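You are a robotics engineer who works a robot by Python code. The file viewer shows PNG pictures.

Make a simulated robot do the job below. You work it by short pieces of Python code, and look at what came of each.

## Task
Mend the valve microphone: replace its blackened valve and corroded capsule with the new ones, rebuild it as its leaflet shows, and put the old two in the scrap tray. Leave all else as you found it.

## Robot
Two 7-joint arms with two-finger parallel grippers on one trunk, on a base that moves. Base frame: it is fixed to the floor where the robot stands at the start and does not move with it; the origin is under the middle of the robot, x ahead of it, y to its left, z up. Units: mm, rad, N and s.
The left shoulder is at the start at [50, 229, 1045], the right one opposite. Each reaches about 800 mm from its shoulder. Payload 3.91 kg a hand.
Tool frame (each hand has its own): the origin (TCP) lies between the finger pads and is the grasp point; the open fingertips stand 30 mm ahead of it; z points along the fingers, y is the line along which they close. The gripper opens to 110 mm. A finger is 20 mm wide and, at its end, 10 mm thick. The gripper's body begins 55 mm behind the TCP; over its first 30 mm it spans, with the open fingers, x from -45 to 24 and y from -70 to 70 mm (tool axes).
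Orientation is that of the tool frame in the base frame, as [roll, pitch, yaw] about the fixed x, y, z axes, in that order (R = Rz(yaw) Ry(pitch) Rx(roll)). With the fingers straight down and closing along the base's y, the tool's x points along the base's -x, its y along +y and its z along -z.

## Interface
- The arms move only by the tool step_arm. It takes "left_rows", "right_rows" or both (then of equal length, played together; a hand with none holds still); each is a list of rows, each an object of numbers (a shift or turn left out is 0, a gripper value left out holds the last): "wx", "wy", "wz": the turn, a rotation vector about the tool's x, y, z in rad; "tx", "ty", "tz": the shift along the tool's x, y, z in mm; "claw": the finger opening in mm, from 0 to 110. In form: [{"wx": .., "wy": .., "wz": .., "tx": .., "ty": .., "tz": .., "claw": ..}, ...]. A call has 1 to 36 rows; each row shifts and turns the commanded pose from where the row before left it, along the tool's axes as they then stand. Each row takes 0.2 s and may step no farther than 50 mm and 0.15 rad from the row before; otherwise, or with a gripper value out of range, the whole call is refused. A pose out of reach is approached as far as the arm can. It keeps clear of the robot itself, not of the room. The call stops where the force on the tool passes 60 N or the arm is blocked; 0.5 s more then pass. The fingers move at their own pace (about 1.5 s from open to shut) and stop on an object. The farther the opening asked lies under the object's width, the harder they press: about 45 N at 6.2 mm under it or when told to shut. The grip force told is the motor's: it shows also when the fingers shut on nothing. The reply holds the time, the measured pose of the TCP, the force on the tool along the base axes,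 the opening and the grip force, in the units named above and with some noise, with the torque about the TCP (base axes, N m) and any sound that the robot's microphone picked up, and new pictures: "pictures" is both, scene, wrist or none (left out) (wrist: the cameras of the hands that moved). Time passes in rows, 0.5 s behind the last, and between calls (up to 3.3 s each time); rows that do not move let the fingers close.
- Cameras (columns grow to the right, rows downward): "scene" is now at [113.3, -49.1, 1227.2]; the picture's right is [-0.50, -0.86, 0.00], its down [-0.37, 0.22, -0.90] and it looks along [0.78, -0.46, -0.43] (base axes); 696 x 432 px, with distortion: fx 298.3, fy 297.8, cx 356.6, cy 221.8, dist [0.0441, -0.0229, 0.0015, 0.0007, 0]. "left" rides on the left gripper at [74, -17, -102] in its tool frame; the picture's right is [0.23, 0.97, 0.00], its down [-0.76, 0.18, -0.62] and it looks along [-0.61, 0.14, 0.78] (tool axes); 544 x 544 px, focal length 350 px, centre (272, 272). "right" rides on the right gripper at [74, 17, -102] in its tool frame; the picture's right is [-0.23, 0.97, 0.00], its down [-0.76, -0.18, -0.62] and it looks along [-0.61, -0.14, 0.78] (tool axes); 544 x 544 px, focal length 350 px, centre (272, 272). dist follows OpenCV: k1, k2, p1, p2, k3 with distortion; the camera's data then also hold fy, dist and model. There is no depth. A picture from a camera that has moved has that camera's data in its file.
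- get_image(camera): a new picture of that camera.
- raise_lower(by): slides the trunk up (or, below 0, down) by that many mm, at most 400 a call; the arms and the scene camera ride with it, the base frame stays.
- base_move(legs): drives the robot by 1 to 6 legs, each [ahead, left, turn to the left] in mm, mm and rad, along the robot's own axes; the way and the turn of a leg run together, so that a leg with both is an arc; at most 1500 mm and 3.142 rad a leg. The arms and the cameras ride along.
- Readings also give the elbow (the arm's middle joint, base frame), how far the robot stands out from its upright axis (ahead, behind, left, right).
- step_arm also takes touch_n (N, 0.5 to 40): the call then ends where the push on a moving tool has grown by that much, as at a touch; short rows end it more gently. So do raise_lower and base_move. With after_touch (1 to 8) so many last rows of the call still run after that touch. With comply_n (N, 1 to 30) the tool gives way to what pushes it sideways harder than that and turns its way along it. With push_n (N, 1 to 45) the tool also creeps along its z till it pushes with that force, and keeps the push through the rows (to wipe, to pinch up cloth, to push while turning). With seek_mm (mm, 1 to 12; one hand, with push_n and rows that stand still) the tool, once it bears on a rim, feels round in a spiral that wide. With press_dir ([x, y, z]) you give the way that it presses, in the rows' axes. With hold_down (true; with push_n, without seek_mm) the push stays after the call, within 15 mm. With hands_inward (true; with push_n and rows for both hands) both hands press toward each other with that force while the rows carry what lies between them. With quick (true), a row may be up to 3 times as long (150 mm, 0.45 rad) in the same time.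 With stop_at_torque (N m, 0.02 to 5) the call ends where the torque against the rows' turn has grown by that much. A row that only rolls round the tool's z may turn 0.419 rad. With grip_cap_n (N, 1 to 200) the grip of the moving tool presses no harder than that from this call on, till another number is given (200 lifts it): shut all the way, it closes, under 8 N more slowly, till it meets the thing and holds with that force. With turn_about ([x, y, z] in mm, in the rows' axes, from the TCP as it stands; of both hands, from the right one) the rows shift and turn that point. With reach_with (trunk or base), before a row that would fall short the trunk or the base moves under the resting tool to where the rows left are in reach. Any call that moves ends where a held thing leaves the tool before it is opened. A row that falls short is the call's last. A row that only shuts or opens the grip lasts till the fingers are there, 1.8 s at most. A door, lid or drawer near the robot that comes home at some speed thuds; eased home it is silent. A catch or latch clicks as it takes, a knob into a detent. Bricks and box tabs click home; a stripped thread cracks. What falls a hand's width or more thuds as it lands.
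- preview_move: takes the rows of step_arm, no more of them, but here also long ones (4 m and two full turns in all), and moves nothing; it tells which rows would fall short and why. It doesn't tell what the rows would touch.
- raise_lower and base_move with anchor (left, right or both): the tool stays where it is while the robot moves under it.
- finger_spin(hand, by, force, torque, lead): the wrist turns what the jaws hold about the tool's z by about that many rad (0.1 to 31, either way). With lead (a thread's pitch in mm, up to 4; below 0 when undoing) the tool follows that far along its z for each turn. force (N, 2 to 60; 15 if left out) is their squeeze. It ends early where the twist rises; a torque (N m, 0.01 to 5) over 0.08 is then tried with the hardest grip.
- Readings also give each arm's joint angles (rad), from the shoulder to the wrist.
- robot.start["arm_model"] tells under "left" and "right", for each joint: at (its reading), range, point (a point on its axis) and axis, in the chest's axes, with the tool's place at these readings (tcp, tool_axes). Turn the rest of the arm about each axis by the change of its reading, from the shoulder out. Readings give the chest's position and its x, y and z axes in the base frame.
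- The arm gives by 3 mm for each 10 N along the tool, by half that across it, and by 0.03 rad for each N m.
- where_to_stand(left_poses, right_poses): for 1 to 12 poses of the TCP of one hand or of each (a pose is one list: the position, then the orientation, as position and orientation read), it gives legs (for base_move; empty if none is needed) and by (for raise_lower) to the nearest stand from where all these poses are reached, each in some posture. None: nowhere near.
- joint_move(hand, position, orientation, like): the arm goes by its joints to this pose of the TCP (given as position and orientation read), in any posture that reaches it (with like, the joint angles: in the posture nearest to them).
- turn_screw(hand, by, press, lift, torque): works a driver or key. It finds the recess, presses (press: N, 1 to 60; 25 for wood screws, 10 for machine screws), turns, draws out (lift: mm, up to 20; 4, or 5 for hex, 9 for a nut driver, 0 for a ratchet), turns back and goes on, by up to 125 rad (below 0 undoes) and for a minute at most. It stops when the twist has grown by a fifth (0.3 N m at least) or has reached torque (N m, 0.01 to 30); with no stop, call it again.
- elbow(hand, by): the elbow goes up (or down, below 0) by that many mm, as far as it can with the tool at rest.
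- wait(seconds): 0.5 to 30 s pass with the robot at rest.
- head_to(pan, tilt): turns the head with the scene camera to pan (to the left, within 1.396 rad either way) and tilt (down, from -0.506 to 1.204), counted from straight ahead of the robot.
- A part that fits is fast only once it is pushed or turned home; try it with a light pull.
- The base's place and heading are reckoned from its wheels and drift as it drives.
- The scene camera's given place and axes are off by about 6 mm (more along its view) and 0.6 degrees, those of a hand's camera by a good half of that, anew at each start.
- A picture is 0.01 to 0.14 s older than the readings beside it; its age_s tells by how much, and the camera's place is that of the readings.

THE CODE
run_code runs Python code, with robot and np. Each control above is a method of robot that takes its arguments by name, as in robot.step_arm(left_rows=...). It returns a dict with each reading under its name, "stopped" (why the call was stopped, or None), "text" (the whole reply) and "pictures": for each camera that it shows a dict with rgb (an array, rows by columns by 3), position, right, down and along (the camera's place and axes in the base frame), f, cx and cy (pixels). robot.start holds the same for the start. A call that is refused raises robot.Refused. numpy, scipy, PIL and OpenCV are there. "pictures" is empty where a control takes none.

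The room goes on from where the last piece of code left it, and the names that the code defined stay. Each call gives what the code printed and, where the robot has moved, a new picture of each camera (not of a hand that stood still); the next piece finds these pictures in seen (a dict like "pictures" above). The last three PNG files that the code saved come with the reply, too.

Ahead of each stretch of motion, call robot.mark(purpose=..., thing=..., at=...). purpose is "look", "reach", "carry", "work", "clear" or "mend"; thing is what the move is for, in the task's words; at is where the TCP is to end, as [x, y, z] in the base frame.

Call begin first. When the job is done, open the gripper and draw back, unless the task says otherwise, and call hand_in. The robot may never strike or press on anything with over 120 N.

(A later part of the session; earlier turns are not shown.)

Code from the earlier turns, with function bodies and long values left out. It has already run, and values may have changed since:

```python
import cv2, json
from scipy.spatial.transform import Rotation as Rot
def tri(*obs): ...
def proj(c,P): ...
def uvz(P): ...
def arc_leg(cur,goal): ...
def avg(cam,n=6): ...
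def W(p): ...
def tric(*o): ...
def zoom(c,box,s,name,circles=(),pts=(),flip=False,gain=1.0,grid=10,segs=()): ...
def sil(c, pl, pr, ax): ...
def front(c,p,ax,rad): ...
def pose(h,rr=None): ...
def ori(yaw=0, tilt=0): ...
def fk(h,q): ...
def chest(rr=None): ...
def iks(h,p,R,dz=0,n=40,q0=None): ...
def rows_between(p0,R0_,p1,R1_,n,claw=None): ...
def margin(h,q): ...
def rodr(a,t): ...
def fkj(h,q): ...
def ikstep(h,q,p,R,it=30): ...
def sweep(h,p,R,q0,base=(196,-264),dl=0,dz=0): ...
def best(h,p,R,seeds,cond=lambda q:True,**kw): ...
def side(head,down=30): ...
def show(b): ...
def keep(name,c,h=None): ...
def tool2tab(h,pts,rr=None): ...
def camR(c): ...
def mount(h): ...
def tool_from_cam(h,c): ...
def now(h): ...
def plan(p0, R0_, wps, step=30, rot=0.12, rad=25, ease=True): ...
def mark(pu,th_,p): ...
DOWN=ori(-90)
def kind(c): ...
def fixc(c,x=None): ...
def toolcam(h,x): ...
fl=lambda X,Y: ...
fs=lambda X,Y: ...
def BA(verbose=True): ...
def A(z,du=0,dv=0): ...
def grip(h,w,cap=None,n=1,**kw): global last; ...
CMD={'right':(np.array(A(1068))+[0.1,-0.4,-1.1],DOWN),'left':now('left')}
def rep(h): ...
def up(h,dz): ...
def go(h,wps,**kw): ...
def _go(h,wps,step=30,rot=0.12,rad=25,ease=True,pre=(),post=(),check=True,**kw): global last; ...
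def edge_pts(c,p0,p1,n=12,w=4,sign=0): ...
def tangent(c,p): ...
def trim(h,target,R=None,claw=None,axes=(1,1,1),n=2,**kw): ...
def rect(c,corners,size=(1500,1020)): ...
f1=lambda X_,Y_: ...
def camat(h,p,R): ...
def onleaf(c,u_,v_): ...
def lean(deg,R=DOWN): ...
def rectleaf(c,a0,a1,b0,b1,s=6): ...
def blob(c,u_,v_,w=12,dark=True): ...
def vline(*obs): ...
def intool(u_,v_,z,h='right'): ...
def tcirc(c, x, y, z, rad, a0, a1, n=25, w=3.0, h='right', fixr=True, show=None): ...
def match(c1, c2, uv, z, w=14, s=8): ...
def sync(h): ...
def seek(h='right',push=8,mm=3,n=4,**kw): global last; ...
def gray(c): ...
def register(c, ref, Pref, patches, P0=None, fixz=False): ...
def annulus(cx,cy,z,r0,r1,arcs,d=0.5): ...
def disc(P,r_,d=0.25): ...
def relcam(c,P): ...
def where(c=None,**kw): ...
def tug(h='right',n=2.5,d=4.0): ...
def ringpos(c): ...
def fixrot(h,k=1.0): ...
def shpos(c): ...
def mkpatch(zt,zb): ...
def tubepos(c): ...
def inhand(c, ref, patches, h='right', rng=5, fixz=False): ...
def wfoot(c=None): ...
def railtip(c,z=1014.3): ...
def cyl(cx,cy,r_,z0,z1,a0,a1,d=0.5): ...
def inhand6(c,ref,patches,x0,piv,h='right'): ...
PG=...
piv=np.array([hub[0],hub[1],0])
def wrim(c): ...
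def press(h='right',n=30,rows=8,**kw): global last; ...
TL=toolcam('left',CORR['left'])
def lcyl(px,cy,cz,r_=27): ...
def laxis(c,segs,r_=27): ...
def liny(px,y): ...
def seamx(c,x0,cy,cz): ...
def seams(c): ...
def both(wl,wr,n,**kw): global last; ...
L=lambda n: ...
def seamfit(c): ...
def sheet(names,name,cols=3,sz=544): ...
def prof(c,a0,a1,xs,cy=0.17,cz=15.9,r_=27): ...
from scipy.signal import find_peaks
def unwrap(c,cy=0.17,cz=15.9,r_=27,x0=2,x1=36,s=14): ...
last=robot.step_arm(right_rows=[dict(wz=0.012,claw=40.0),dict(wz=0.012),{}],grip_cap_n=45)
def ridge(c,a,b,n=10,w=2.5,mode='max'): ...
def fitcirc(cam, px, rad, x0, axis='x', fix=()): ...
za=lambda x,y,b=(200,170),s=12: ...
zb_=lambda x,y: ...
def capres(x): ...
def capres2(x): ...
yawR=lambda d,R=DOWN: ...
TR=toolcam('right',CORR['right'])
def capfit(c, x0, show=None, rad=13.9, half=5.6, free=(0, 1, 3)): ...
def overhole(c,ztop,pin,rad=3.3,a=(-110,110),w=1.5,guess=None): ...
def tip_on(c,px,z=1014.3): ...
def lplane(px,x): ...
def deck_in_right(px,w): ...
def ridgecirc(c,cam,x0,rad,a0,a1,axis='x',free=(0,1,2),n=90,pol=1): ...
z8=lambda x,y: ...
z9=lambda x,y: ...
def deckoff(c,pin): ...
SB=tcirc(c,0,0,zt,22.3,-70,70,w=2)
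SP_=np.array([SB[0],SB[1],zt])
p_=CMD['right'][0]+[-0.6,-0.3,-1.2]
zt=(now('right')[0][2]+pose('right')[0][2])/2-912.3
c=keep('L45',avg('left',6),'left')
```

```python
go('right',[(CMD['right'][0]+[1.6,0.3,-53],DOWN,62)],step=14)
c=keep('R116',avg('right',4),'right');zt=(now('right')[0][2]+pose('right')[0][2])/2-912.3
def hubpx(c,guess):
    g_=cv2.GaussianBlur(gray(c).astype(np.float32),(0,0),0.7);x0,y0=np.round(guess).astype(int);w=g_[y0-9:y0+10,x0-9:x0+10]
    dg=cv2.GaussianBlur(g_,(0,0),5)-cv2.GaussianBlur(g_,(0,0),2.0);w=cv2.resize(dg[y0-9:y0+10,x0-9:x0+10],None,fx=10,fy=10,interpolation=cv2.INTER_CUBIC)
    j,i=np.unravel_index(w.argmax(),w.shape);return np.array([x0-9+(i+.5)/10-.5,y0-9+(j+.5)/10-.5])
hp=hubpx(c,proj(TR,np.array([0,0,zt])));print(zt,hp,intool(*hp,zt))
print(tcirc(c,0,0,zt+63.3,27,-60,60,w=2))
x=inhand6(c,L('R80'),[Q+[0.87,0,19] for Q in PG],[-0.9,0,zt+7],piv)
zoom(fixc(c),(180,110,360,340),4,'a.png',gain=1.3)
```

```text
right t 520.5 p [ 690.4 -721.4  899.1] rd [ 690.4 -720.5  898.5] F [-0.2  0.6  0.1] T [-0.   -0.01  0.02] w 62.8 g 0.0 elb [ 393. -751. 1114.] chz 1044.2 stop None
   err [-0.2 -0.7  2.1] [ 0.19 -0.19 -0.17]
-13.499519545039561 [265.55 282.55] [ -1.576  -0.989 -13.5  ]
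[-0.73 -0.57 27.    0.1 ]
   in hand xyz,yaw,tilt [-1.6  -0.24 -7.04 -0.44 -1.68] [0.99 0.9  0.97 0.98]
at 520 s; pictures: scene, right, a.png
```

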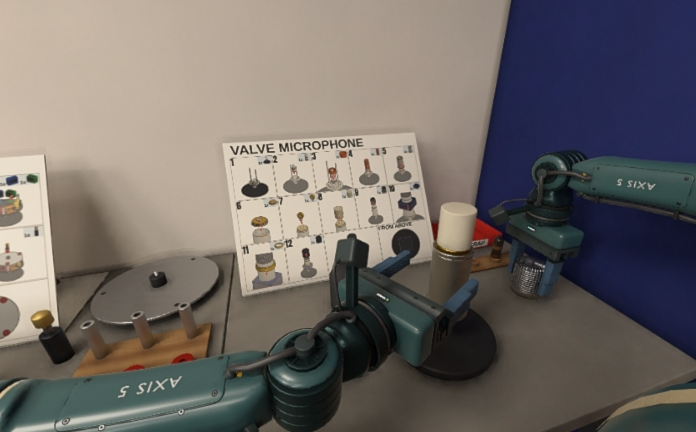

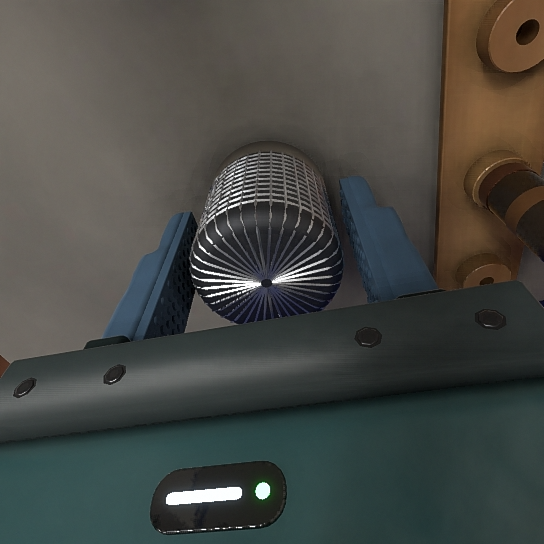

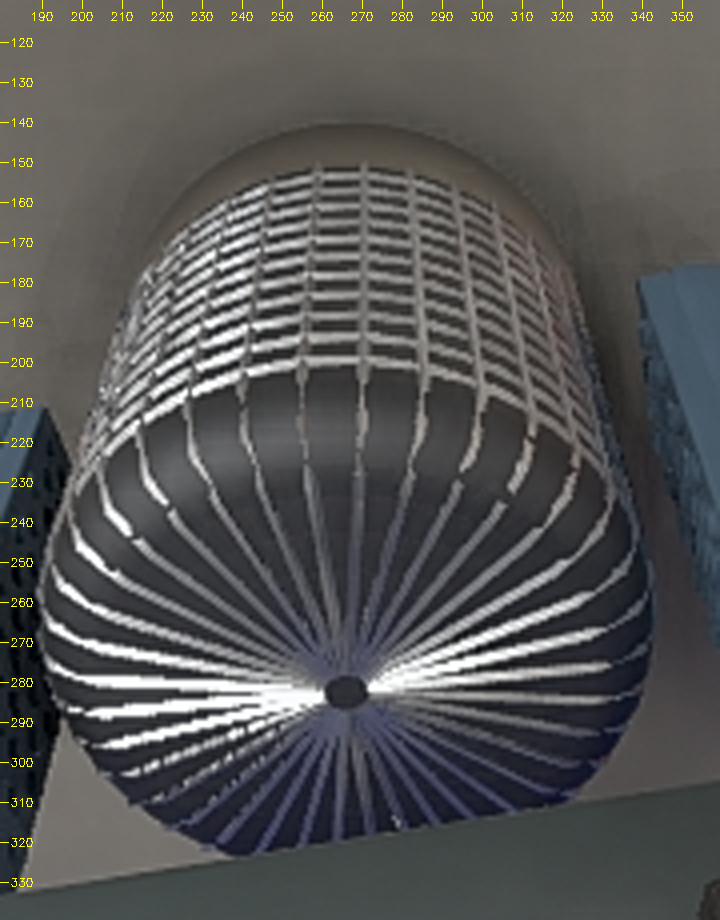

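```python
grip('right',44,cap=25,n=2)
c=keep('R117',avg('right',4),'right');zt=(now('right')[0][2]+pose('right')[0][2])/2-849
GB=tcirc(c,-0.7,-0.4,zt,27,-60,60,w=1.5);print(zt,GB,intool(*hubpx(c,proj(TR,np.array([-1,0,zt-63.3]))),zt-63.3))
GBp=np.array([GB[0],GB[1],zt])
mark('carry','grille',(632,-502,1068))
go('right',[(up('right',90),DOWN),((675,-650,1140),DOWN),((636,-512,1162),DOWN),((633.5,-501.3,1131),DOWN)],step=40,rad=35)
c=keep('R118',avg('right',4),'right')
def deckrim(c,pin,a=(-62,55),w=1.5):
    p,R=tool_from_cam('right',c);zt=(p[2]+c['tool'][0][2])/2-1015.1
    g0=R.T@(np.array([632.0,-502.0,1015.1])-(p+c['tool'][0])/2*[1,1,0]-[0,0,1015.1+zt])
    g_=cv2.GaussianBlur(gray(c).astype(np.float32),(0,0),0.6);a_=np.radians(np.linspace(*a,70));bs=None
    def sc(x,y):
        v=[]
        for r_ in(25.6,26.6,27.6):
            q=proj(TR,np.stack([x+r_*np.cos(a_),y+r_*np.sin(a_),np.full_like(a_,zt)],1)).astype(np.float32);v.append(np.log(cv2.remap(g_,q[None,:,0],q[None,:,1],cv2.INTER_CUBIC).clip(5,None)).mean())
        return v[1]-max(v[0],v[2])
    for it,(st,ww) in enumerate(((0.3,w*2),(0.06,0.3))):
        b0=g0[:2] if bs is None else bs[1:]
        bs=max((sc(b0[0]+i,b0[1]+j),b0[0]+i,b0[1]+j) for i in np.arange(-ww,ww+.01,st) for j in np.arange(-ww,ww+.01,st))
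    d=R@(np.array([bs[1],bs[2],zt])-pin);print('   deck',np.round(bs,2),round(zt,1),'move',d.round(2));return d
d=deckrim(c,GBp,w=1.0)
zoom(fixc(c),(190,70,350,210),6,'a.png',gain=1.3)
cs=keep('S18',avg('scene',10));zoom(cs,(425,150,505,270),8,'b.png',gain=1.2)
```

```text
right t 521.4 p [ 690.8 -721.7  899.1] rd [ 690.9 -720.7  898.5] F [0.6 0.2 0. ] T [ 0.   -0.04  0.01] w 53.3 g 21.1 elb [ 393. -751. 1114.] chz 1044.2 stop None
49.80052822797154 [-0.78 -0.24 27.    0.08] [ -1.742  -0.674 -13.499]
right t 524.5 p [ 635.4 -500.8 1129.6] rd [ 636.2 -502.6 1131. ] F [ 0.  -0.3 -0.5] T [-0.01  0.02  0.01] w 53.3 g 21.5 elb [ 380. -657. 1272.] chz 1044.2 stop None
   err [ 1.9  0.5 -1.4] [ 0.12 -0.11 -0.2 ]
   deck [ 0.63 -0.91 -4.14] 115.2 move [ -3.77   0.01 -65.41]
at 524 s; pictures: scene, right, left, a.png, b.png
```

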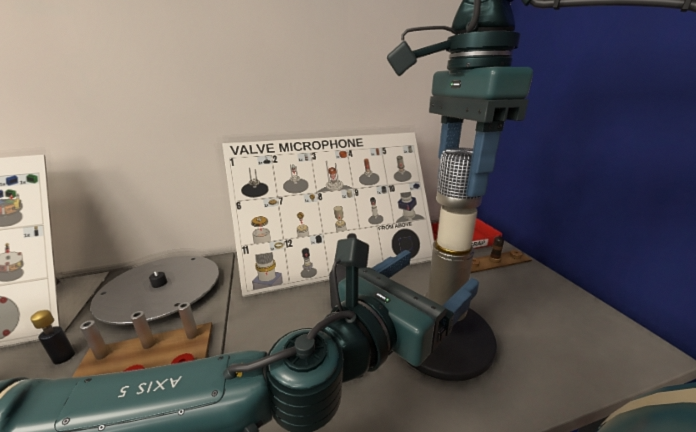

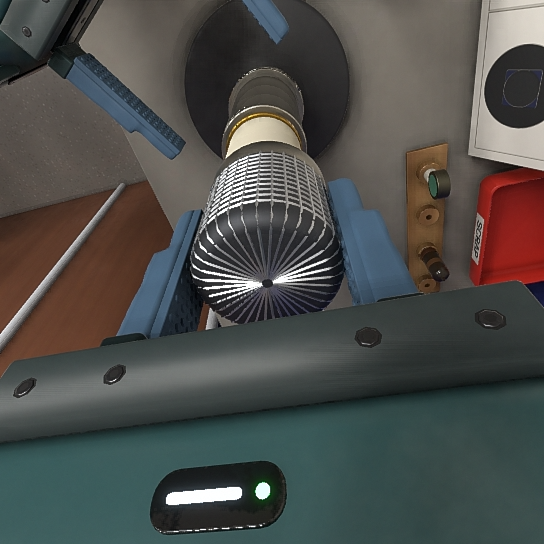

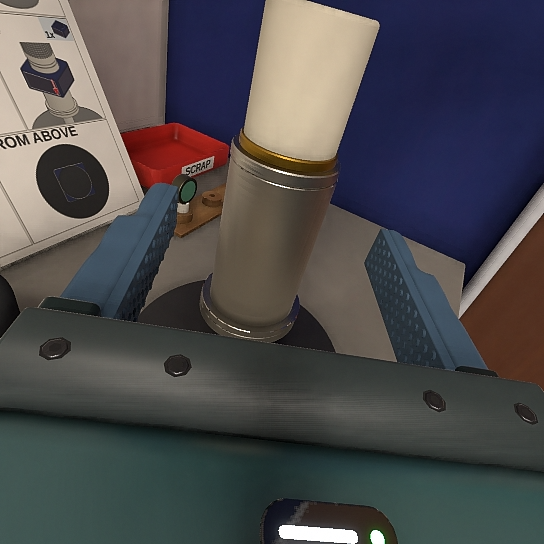

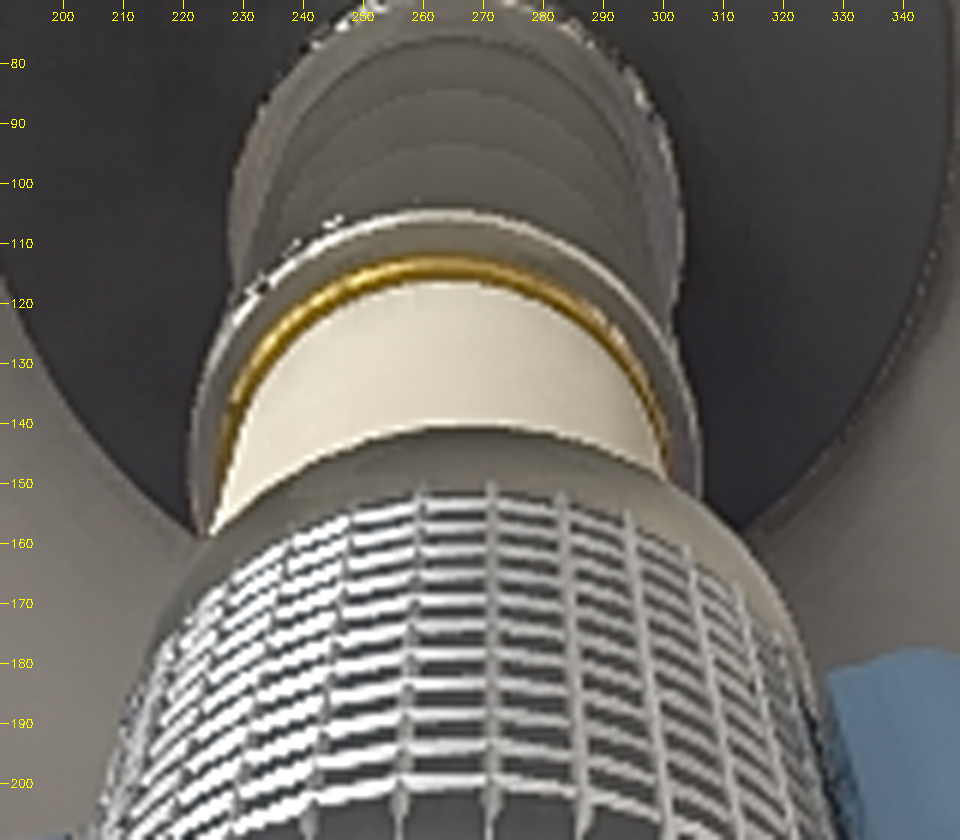

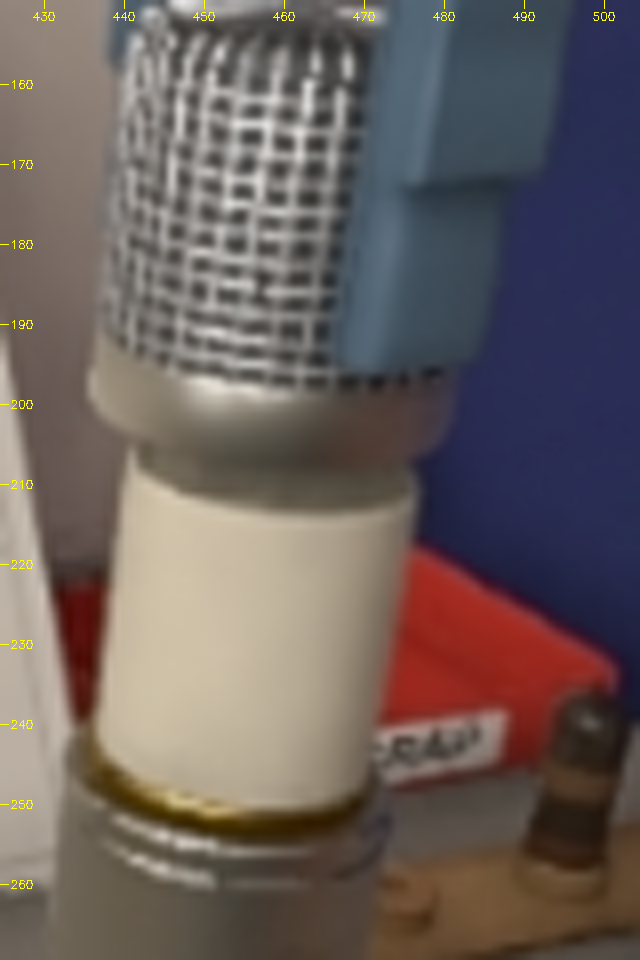

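```python
go('right',[(CMD['right'][0]+[-2.8,0,-2],DOWN)],step=1.5,ease=False)
c=keep('R119',avg('right',4),'right');d=deckrim(c,GBp,w=1.2)
```

```text
right t 525.4 p [ 631.5 -501.3 1129.3] rd [ 631.1 -501.2 1129.5] F [-0.8 -1.1 -0.7] T [ 0.01  0.03 -0.01] w 53.3 g 21.3 elb [ 380. -657. 1272.] chz 1044.2 stop None
   err [0.8 0.  0.3] [ 0.2  -0.09 -0.19]
   deck [ 0.61 -0.74 -0.67] 114.3 move [ -0.33   0.27 -64.51]
at 525 s; pictures: scene, right
```

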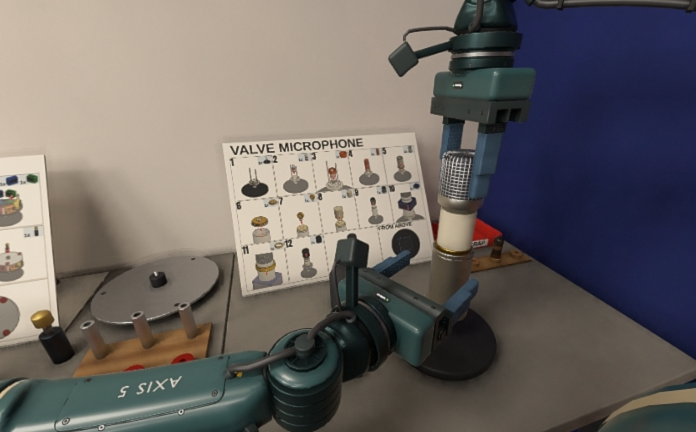

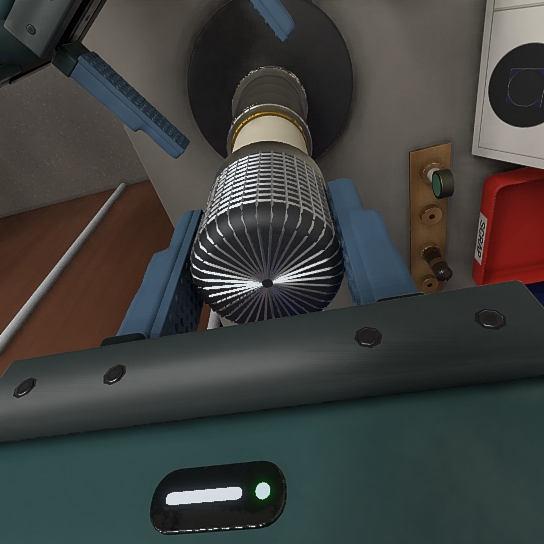

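```python
p_=CMD['right'][0]+[-0.2,0,0]
go('right',[(p_+[0,0,-53],DOWN)],step=3,ease=False,touch_n=2,check=False)
c=keep('R120',avg('right',4),'right');d=deckrim(c,GBp,w=1.2)
zoom(fixc(c),(190,100,350,220),6,'a.png',gain=1.3)
c=keep('L46',avg('left',6),'left');zoom(fixc(c),(220,90,380,200),7,'b.png',gain=1.3)
```

```text
right t 529.4 p [ 630.5 -501.2 1077.1] rd [ 630.1 -501.9 1076.9] F [ 0.1 -0.2 -0.2] T [-0.01  0.    0.01] w 53.3 g 21.6 elb [ 384. -673. 1254.] chz 1044.2 stop None
   err [-0.   0.1  1.1] [ 0.18 -0.08 -0.2 ]
   deck [ 0.81 -0.43  0.96] 61.9 move [  1.22   0.38 -12.12]
at 529 s; pictures: scene, right, a.png, b.png
```

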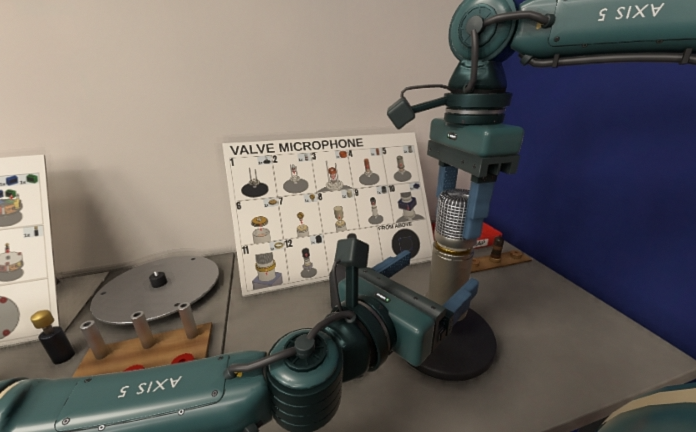

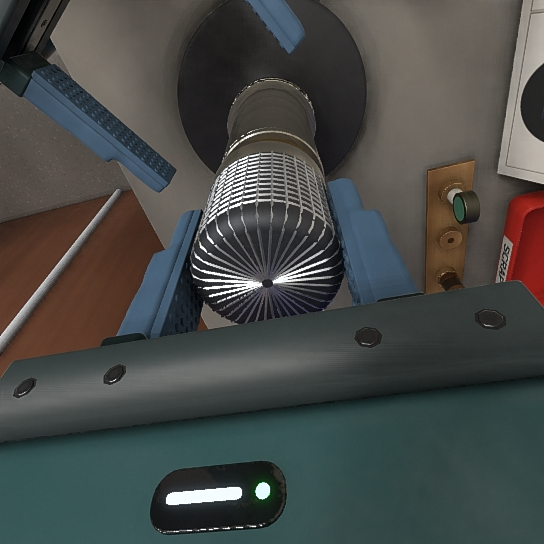

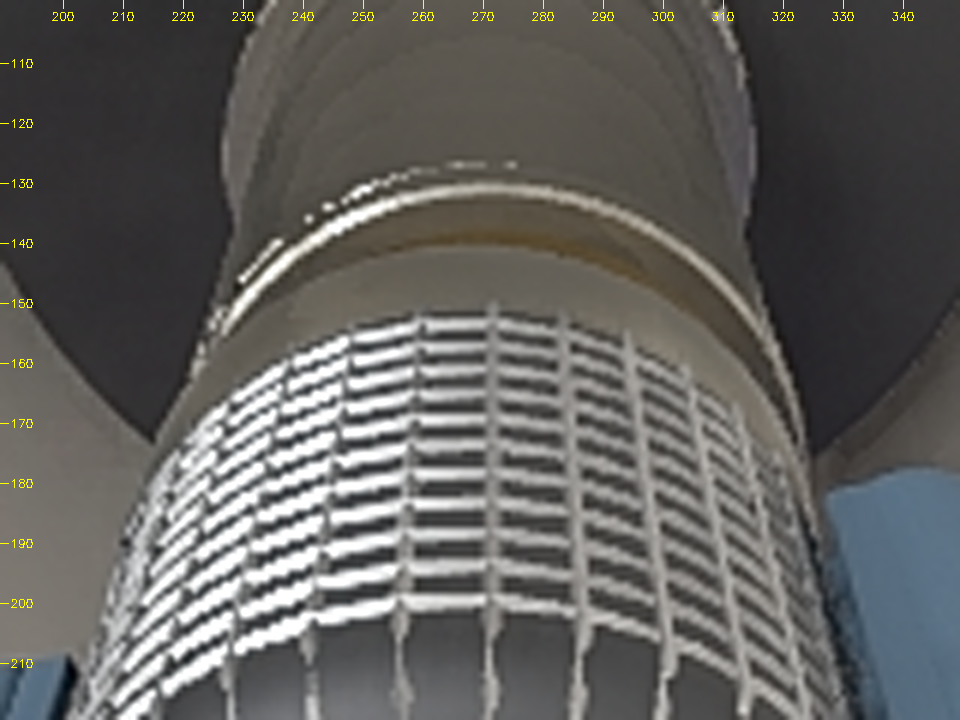

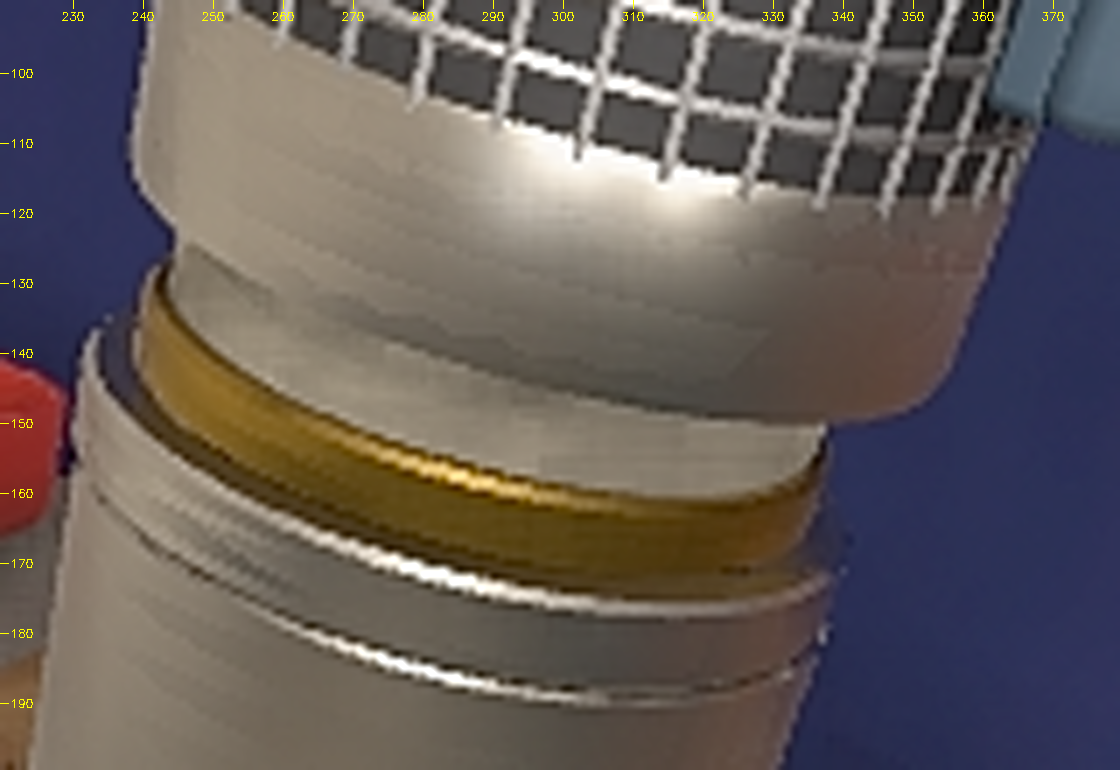

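```python
p_=CMD['right'][0]+[0.9,0.2,-1.5]
go('right',[(p_,),(p_+[0,0,-12],)],step=1.0,rad=0.3,ease=False,touch_n=3,check=False)
c=keep('R121',avg('right',4),'right');d=deckrim(c,GBp,w=0.8)
zoom(fixc(c),(190,100,350,220),6,'a.png',gain=1.3)
c=keep('L47',avg('left',6),'left');zoom(fixc(c),(220,90,380,200),7,'b.png',gain=1.3)
```

```text
right t 532.0 p [ 631.6 -501.2 1068.2] rd [ 631.6 -501.5 1067.7] F [-1.   0.5  0.1] T [ 0.01  0.02 -0.02] w 53.3 g 21.5 elb [ 386. -678. 1253.] chz 1044.2 stop stopped in row 11 (right hand): the force on the tool changed by as much as was asked; the commanded pose now lies on the row's line, as far along as the tool got
   > stopped in row 11 (right hand): the force on the tool changed by as much as was asked; the commanded pose now lies on the row's line, as far along as the tool got
   deck [ 0.59 -0.73 -0.42] 52.9 move [-0.18  0.06 -3.06]
at 532 s; pictures: scene, right, a.png, b.png
```

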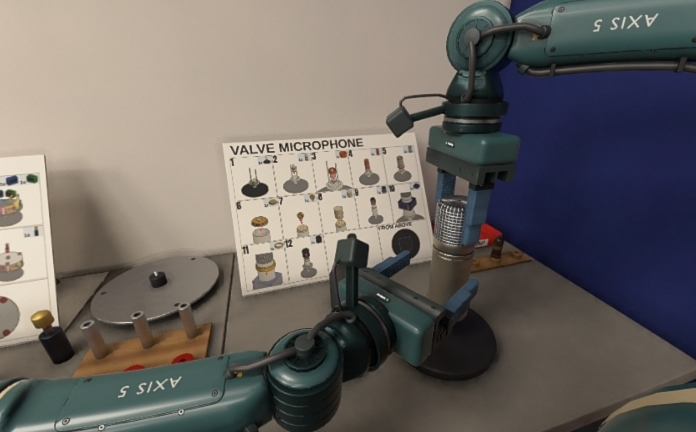

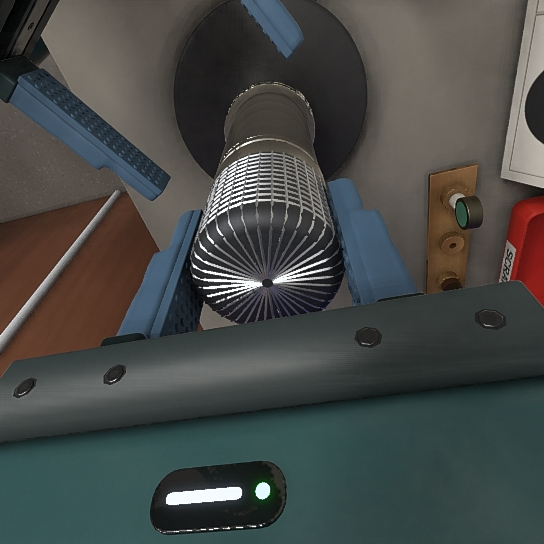

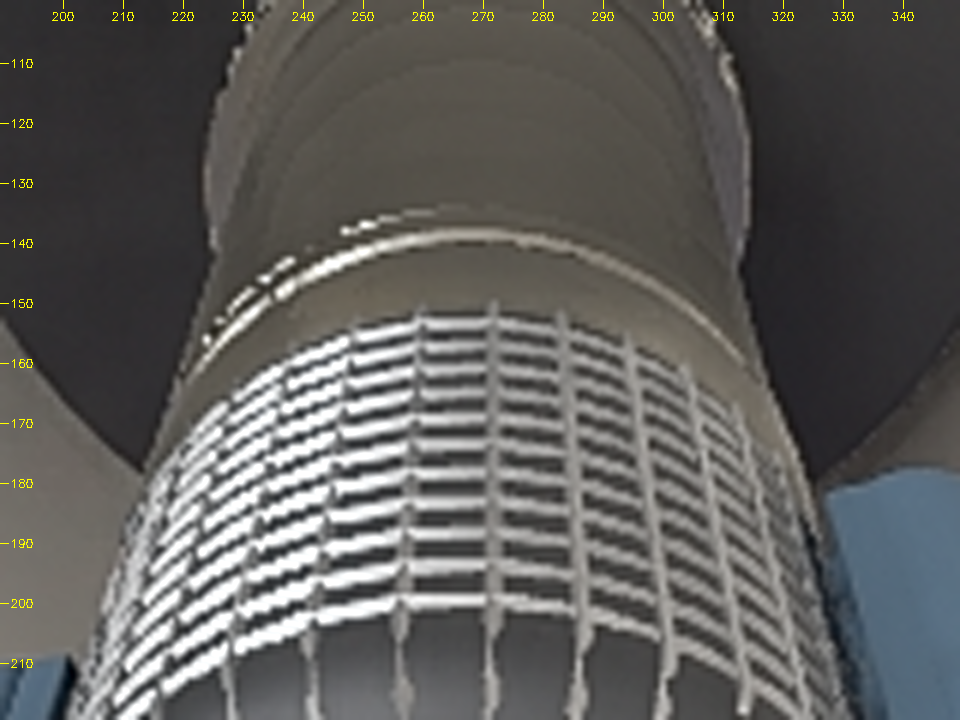

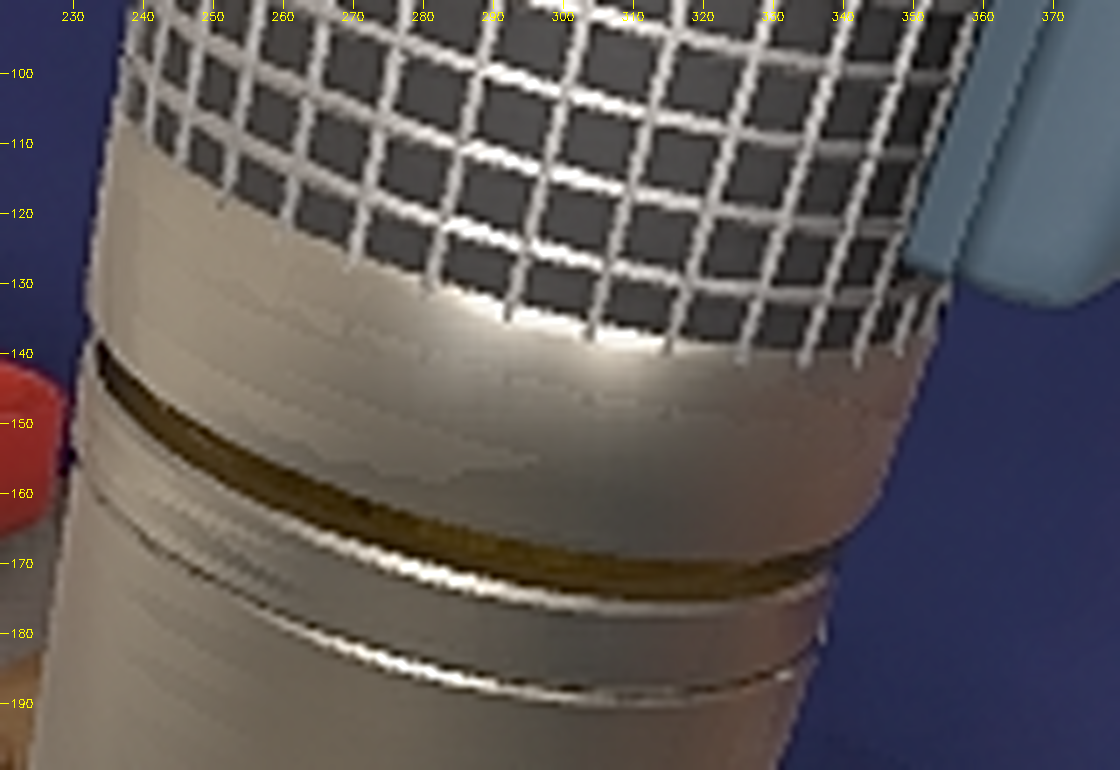

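```python
print(last['right_joint angles'])
rows=[dict(wz=0.14)]*22
print(robot.preview_move(right_rows=rows)['text'])
mark('work','grille',(632,-502,1065))
def gapL(c):
    g_=gray(c).astype(np.float32);pL,RL=tool_from_cam('left',c)
    a_=np.radians(np.linspace(-25,25,50));xs=np.arange(10,60,0.02);pr=[]
    for x_ in xs:
        q=proj(TL,np.stack([np.full_like(a_,x_),GL[1]+27*np.sin(a_),GL[2]-27*np.cos(a_)],1)).astype(np.float32);pr.append(cv2.remap(g_,q[None,:,0],q[None,:,1],cv2.INTER_CUBIC).mean())
    pr=np.array(pr);pk,_=find_peaks(pr,prominence=14);print('   ridges',xs[pk].round(2));return xs[pk]
GL=np.array([14.2,0.0,67.1])
gapL(L('L47'))
last=robot.step_arm(right_rows=rows,push_n=3,stop_at_torque=0.2,turn_about=[-0.8,-0.3,0]);rep('right');sync('right');print(last['right_joint angles'])
c=keep('L48',avg('left',6),'left');gapL(c);zoom(fixc(c),(220,90,380,200),7,'b.png',gain=1.3)
```

```text
[-0.059, 2.295, 0.307, 1.862, -0.819, 1.539, -0.904]
every row is in reach
   ridges [14.38 15.64 20.5  36.36 39.88 43.86 47.86 51.84 55.82 59.78]
right t 536.9 p [ 631.5 -502.  1066.8] rd [ 631.4 -503.2 1067.4] F [ 0.2 -0.   1.8] T [-0.02  0.01  0.03] w 53.2 g 26.8 elb [ 357. -617. 1310.] chz 1044.2 stop None
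[0.002, 2.58, 0.037, 1.859, -0.579, 1.351, 1.946]
   ridges [14.24 15.42 20.34 35.76 39.24 43.2  47.18 51.18 55.14 59.12]
at 537 s; pictures: scene, right, left, b.png
```

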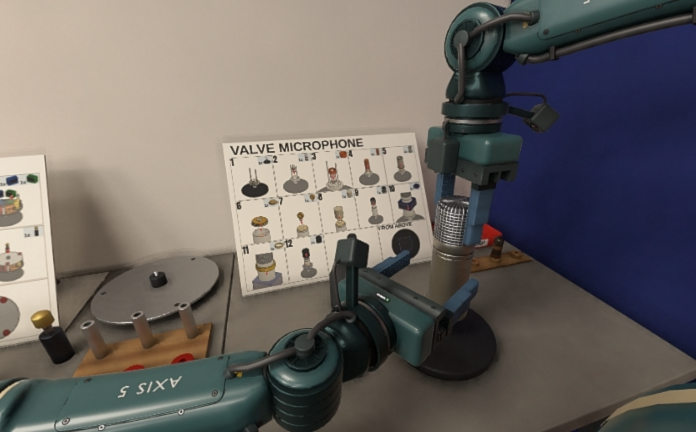

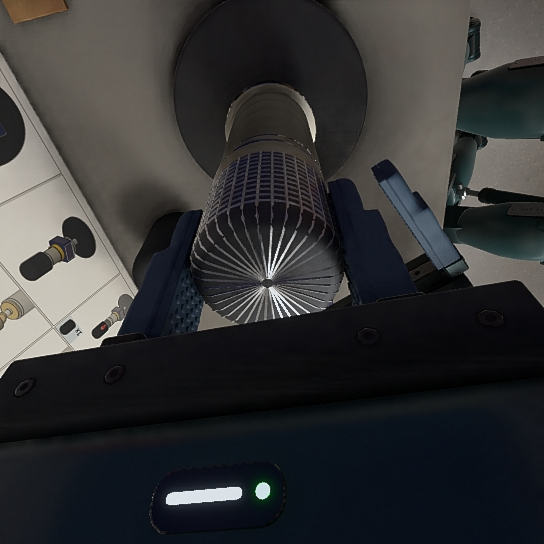

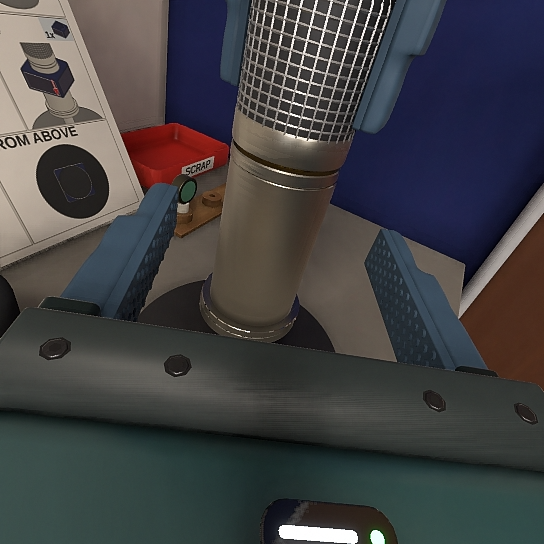

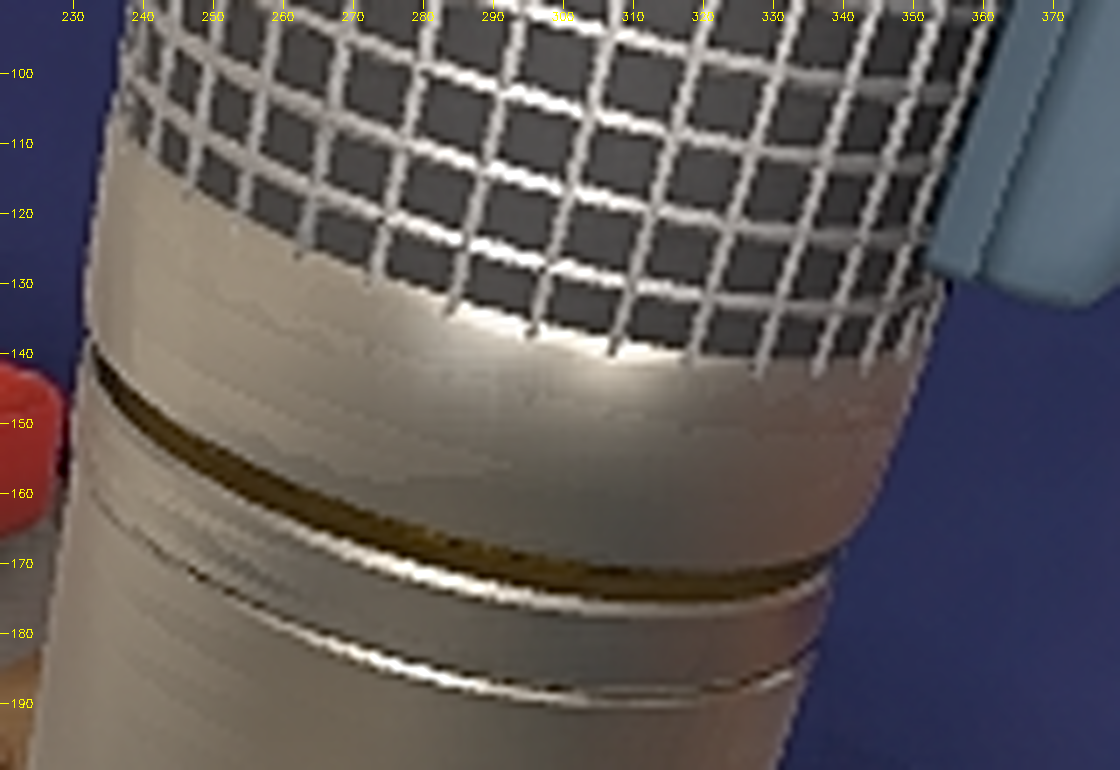

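```python
def ecc():
    c=avg('right',3);c['hand']='right';hp=hubpx(c,proj(TR,np.array([-1,-0.5,-13.5])));e=intool(*hp,-13.5)[:2]+[0.96,0.43];print('   ecc',e.round(2));return e
def back(ang,e=(0,0),dz=0.0):
    global last
    n=int(np.ceil(ang/0.4))
    rows=[dict(claw=64.0),dict(tx=float(e[0]),ty=float(e[1]),tz=dz)]+[dict(wz=-ang/n)]*n+[dict(claw=44.0),{}]
    x=robot.preview_move(right_rows=rows)['text'];assert 'every row is in reach' in x,x
    last=robot.step_arm(right_rows=rows,grip_cap_n=25);rep('right');print('   q',last['right_joint angles'])
def fwd(ang,tq=0.2,st=0.148):
    global last
    e=ecc();n=int(np.ceil(ang/st));rows=[dict(wz=ang/n)]*n
    x=robot.preview_move(right_rows=rows)['text'];assert 'every row is in reach' in x,x
    R0=now('right')[1]
    last=robot.step_arm(right_rows=rows,push_n=2,stop_at_torque=tq,turn_about=[float(e[0]),float(e[1]),0]);rep('right');sync('right')
    print('   q',last['right_joint angles'],'turned',(Rot.from_matrix(R0.T@now('right')[1]).as_rotvec()[2]%(2*np.pi)).round(2))
e=ecc()
back(5.0,0.7*e,-0.4)
fwd(5.3)
c=keep('L49',avg('left',6),'left');gapL(c);zoom(fixc(c),(220,90,380,200),7,'b.png',gain=1.3)
```

```text
ecc [-0.75 -0.17]
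right t 541.6 p [ 632.7 -501.9 1066.9] rd [ 631.2 -502.7 1066.9] F [-1.5  3.2 -0.1] T [-0.02  0.01 -0.03] w 53.7 g 22.3 elb [ 436. -713. 1168.] chz 1043.5 stop None
   q [-0.435, 1.993, 0.906, 1.862, -1.063, 1.838, -2.616]
   ecc [-0.85  0.06]
right t 549.2 p [ 631.6 -501.7 1066.5] rd [ 631.  -502.9 1065.7] F [-1.4  5.2  1.7] T [-0.04  0.1   0.07] w 53.7 g 21.3 elb [ 357. -615. 1306.] chz 1043.4 stop None
   q [0.005, 2.583, 0.028, 1.864, -0.571, 1.34, 2.238] turned 5.31
   ridges [14.3  15.58 20.44 35.   38.46 42.42 45.1  46.38 50.36 53.08 54.32 58.28]
at 549 s; pictures: scene, right, left, b.png
```

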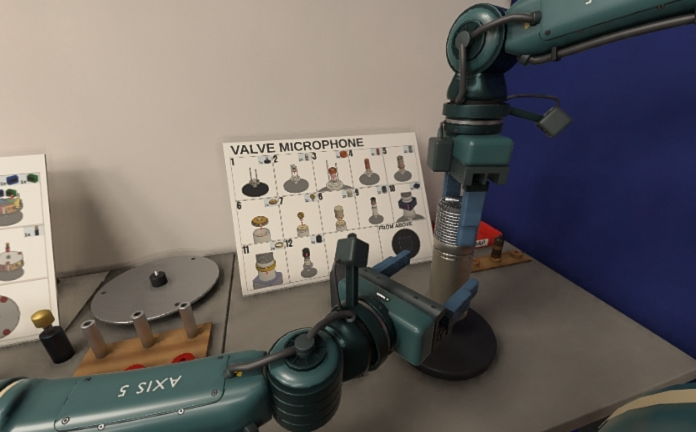

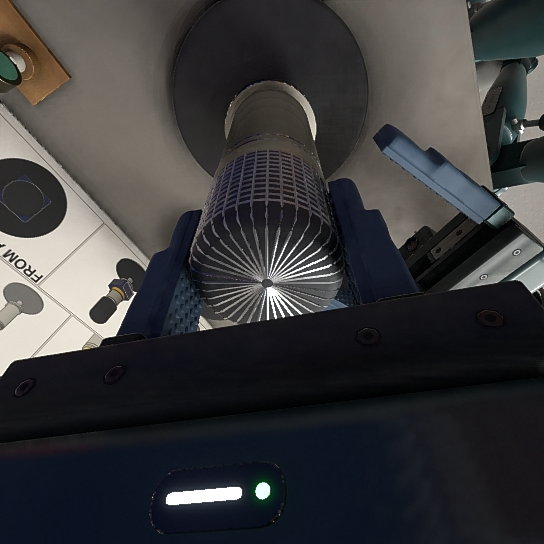

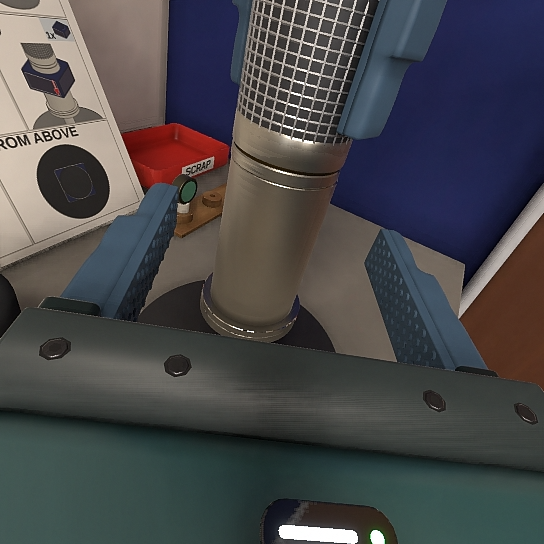

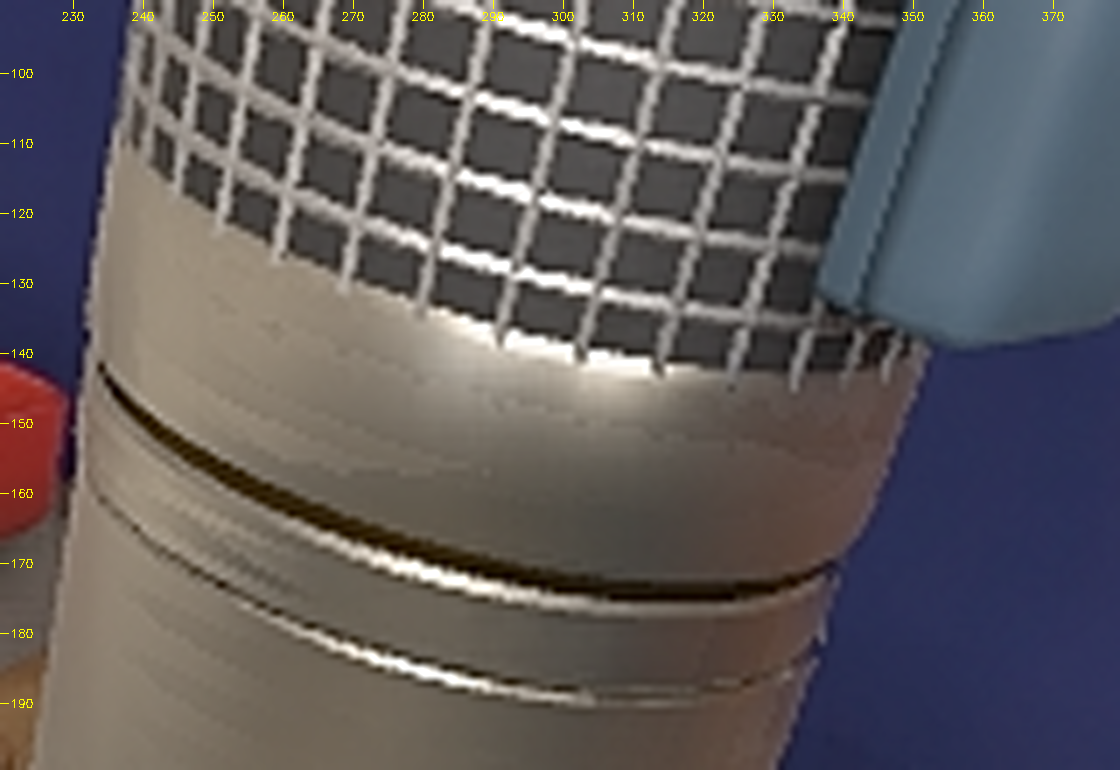

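```python
R_=now('right')[1];sh=R_.T@np.array([-0.4,1.4,0])
back(5.3,sh[:2],-0.3)
fwd(5.3)
c=keep('L50',avg('left',6),'left');gapL(c);zoom(fixc(c),(220,90,380,200),7,'b.png',gain=1.3)
```

```text
right t 554.8 p [ 633.9 -500.3 1064.8] rd [ 632.4 -502.6 1064.2] F [0.2 0.6 0.5] T [0.   0.   0.01] w 52.8 g 21.9 elb [ 437. -712. 1163.] chz 1043.4 stop None
   q [-0.443, 1.993, 0.911, 1.864, -1.066, 1.834, -2.608]
   ecc [-0.85 -0.94]
right t 562.5 p [ 631.6 -500.6 1063.1] rd [ 632.  -499.8 1064.1] F [-2.2  5.7  3.4] T [0.03 0.09 0.05] w 52.8 g 21.8 elb [ 355. -619. 1305.] chz 1043.4 stop None
   q [0.0, 2.581, 0.03, 1.866, -0.572, 1.335, 2.246] turned 5.31
   ridges [14.18 15.42 20.28 33.96 37.44 41.42 44.14 45.38 47.34 49.32 53.28 54.76 57.24]
at 562 s; pictures: scene, left, b.png
```

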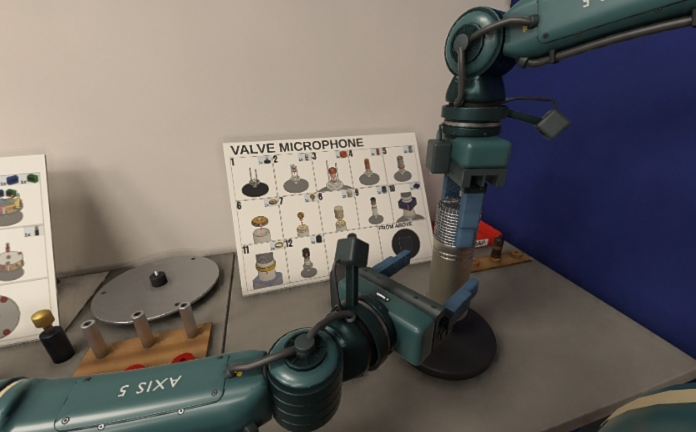

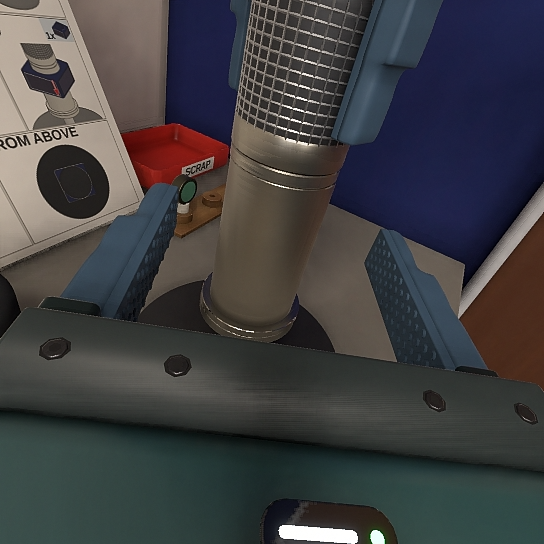

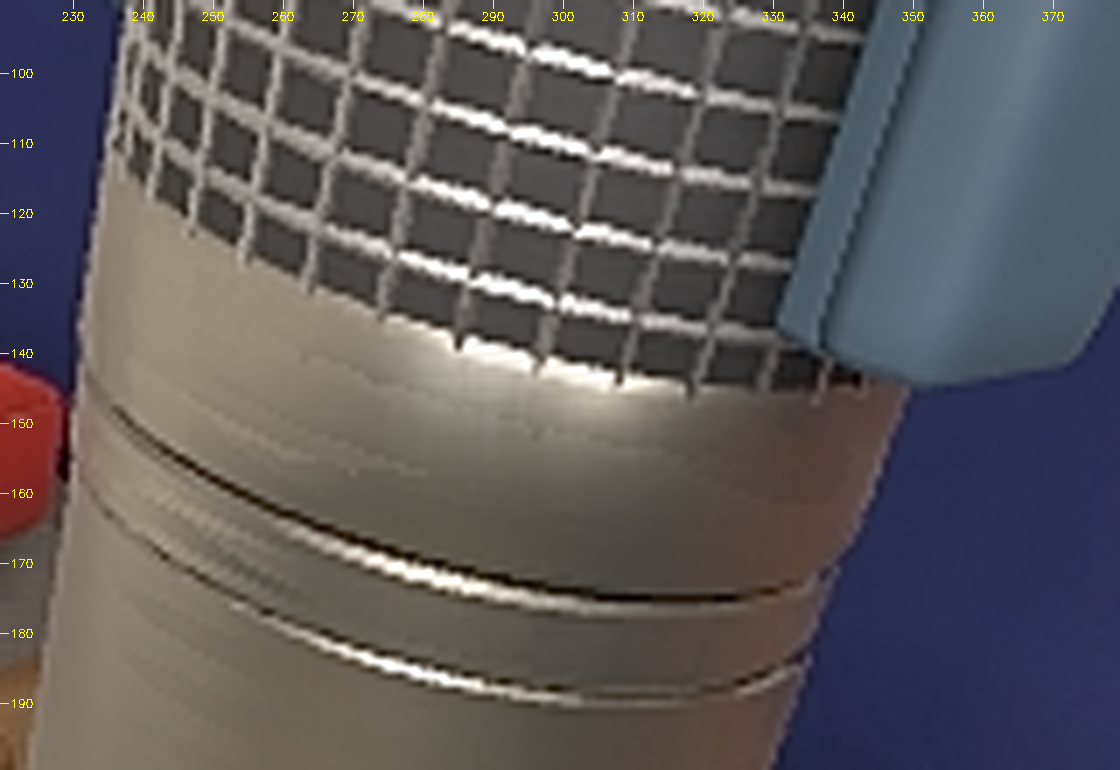

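```python
back(5.3,(0,0),-0.8)
fwd(3.5)
c=keep('L51',avg('left',6),'left');gapL(c)
if not last['stopped']:
    back(3.0,(0,0),-0.6)
    fwd(2.5,tq=0.2,st=0.07)
c=keep('L52',avg('left',6),'left');gapL(c);zoom(fixc(c),(220,90,380,200),7,'b.png',gain=1.3)
```

```text
right t 567.2 p [ 634.1 -500.9 1064.1] rd [ 632.3 -503.  1063.4] F [-0.6  6.6  0.1] T [-0.   -0.01 -0.04] w 53.6 g 22.3 elb [ 430. -715. 1171.] chz 1044.6 stop None
   q [-0.428, 1.995, 0.885, 1.868, -1.065, 1.826, -2.615]
   ecc [-1.04 -0.34]
right t 572.5 p [ 630.7 -501.6 1064. ] rd [ 631.1 -502.4 1063.4] F [-10.7   4.7   1.6] T [ 0.01 -0.03  0.03] w 53.6 g 21.7 elb [ 387. -670. 1254.] chz 1044.4 stop None
   q [-0.056, 2.311, 0.274, 1.868, -0.81, 1.513, 0.658] turned 3.5
   ridges [14.4  15.74 20.46 33.56 37.14 41.08 45.06 49.   52.92 56.88]
right t 576.4 p [ 635.9 -502.1 1063.9] rd [ 635.4 -502.5 1064. ] F [-1.1  6.9  0. ] T [-0.02  0.01 -0.04] w 52.9 g 21.9 elb [ 430. -711. 1179.] chz 1046.2 stop None
   q [-0.344, 2.028, 0.761, 1.864, -1.038, 1.773, -2.147]
   ecc [ 1.16 -0.44]
right t 581.8 p [ 632.  -505.1 1062.8] rd [ 632.9 -506.4 1063.3] F [-4.4 -1.7  0.6] T [ 0.09 -0.05 -0.1 ] w 52.9 g 26.6 elb [ 407. -699. 1213.] chz 1046.8 stop stopped in row 23 (right hand): the torque grew by the amount asked; the commanded pose is now the measured one
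   > stopped in row 23 (right hand): the torque grew by the amount asked; the commanded pose is now the measured one
   q [-0.169, 2.131, 0.508, 1.871, -0.953, 1.669, -0.724] turned 1.5
   ridges [14.26 20.28 33.24 36.78 40.78 44.74 48.7  52.7  56.66]
at 582 s; pictures: scene, right, left, b.png
```

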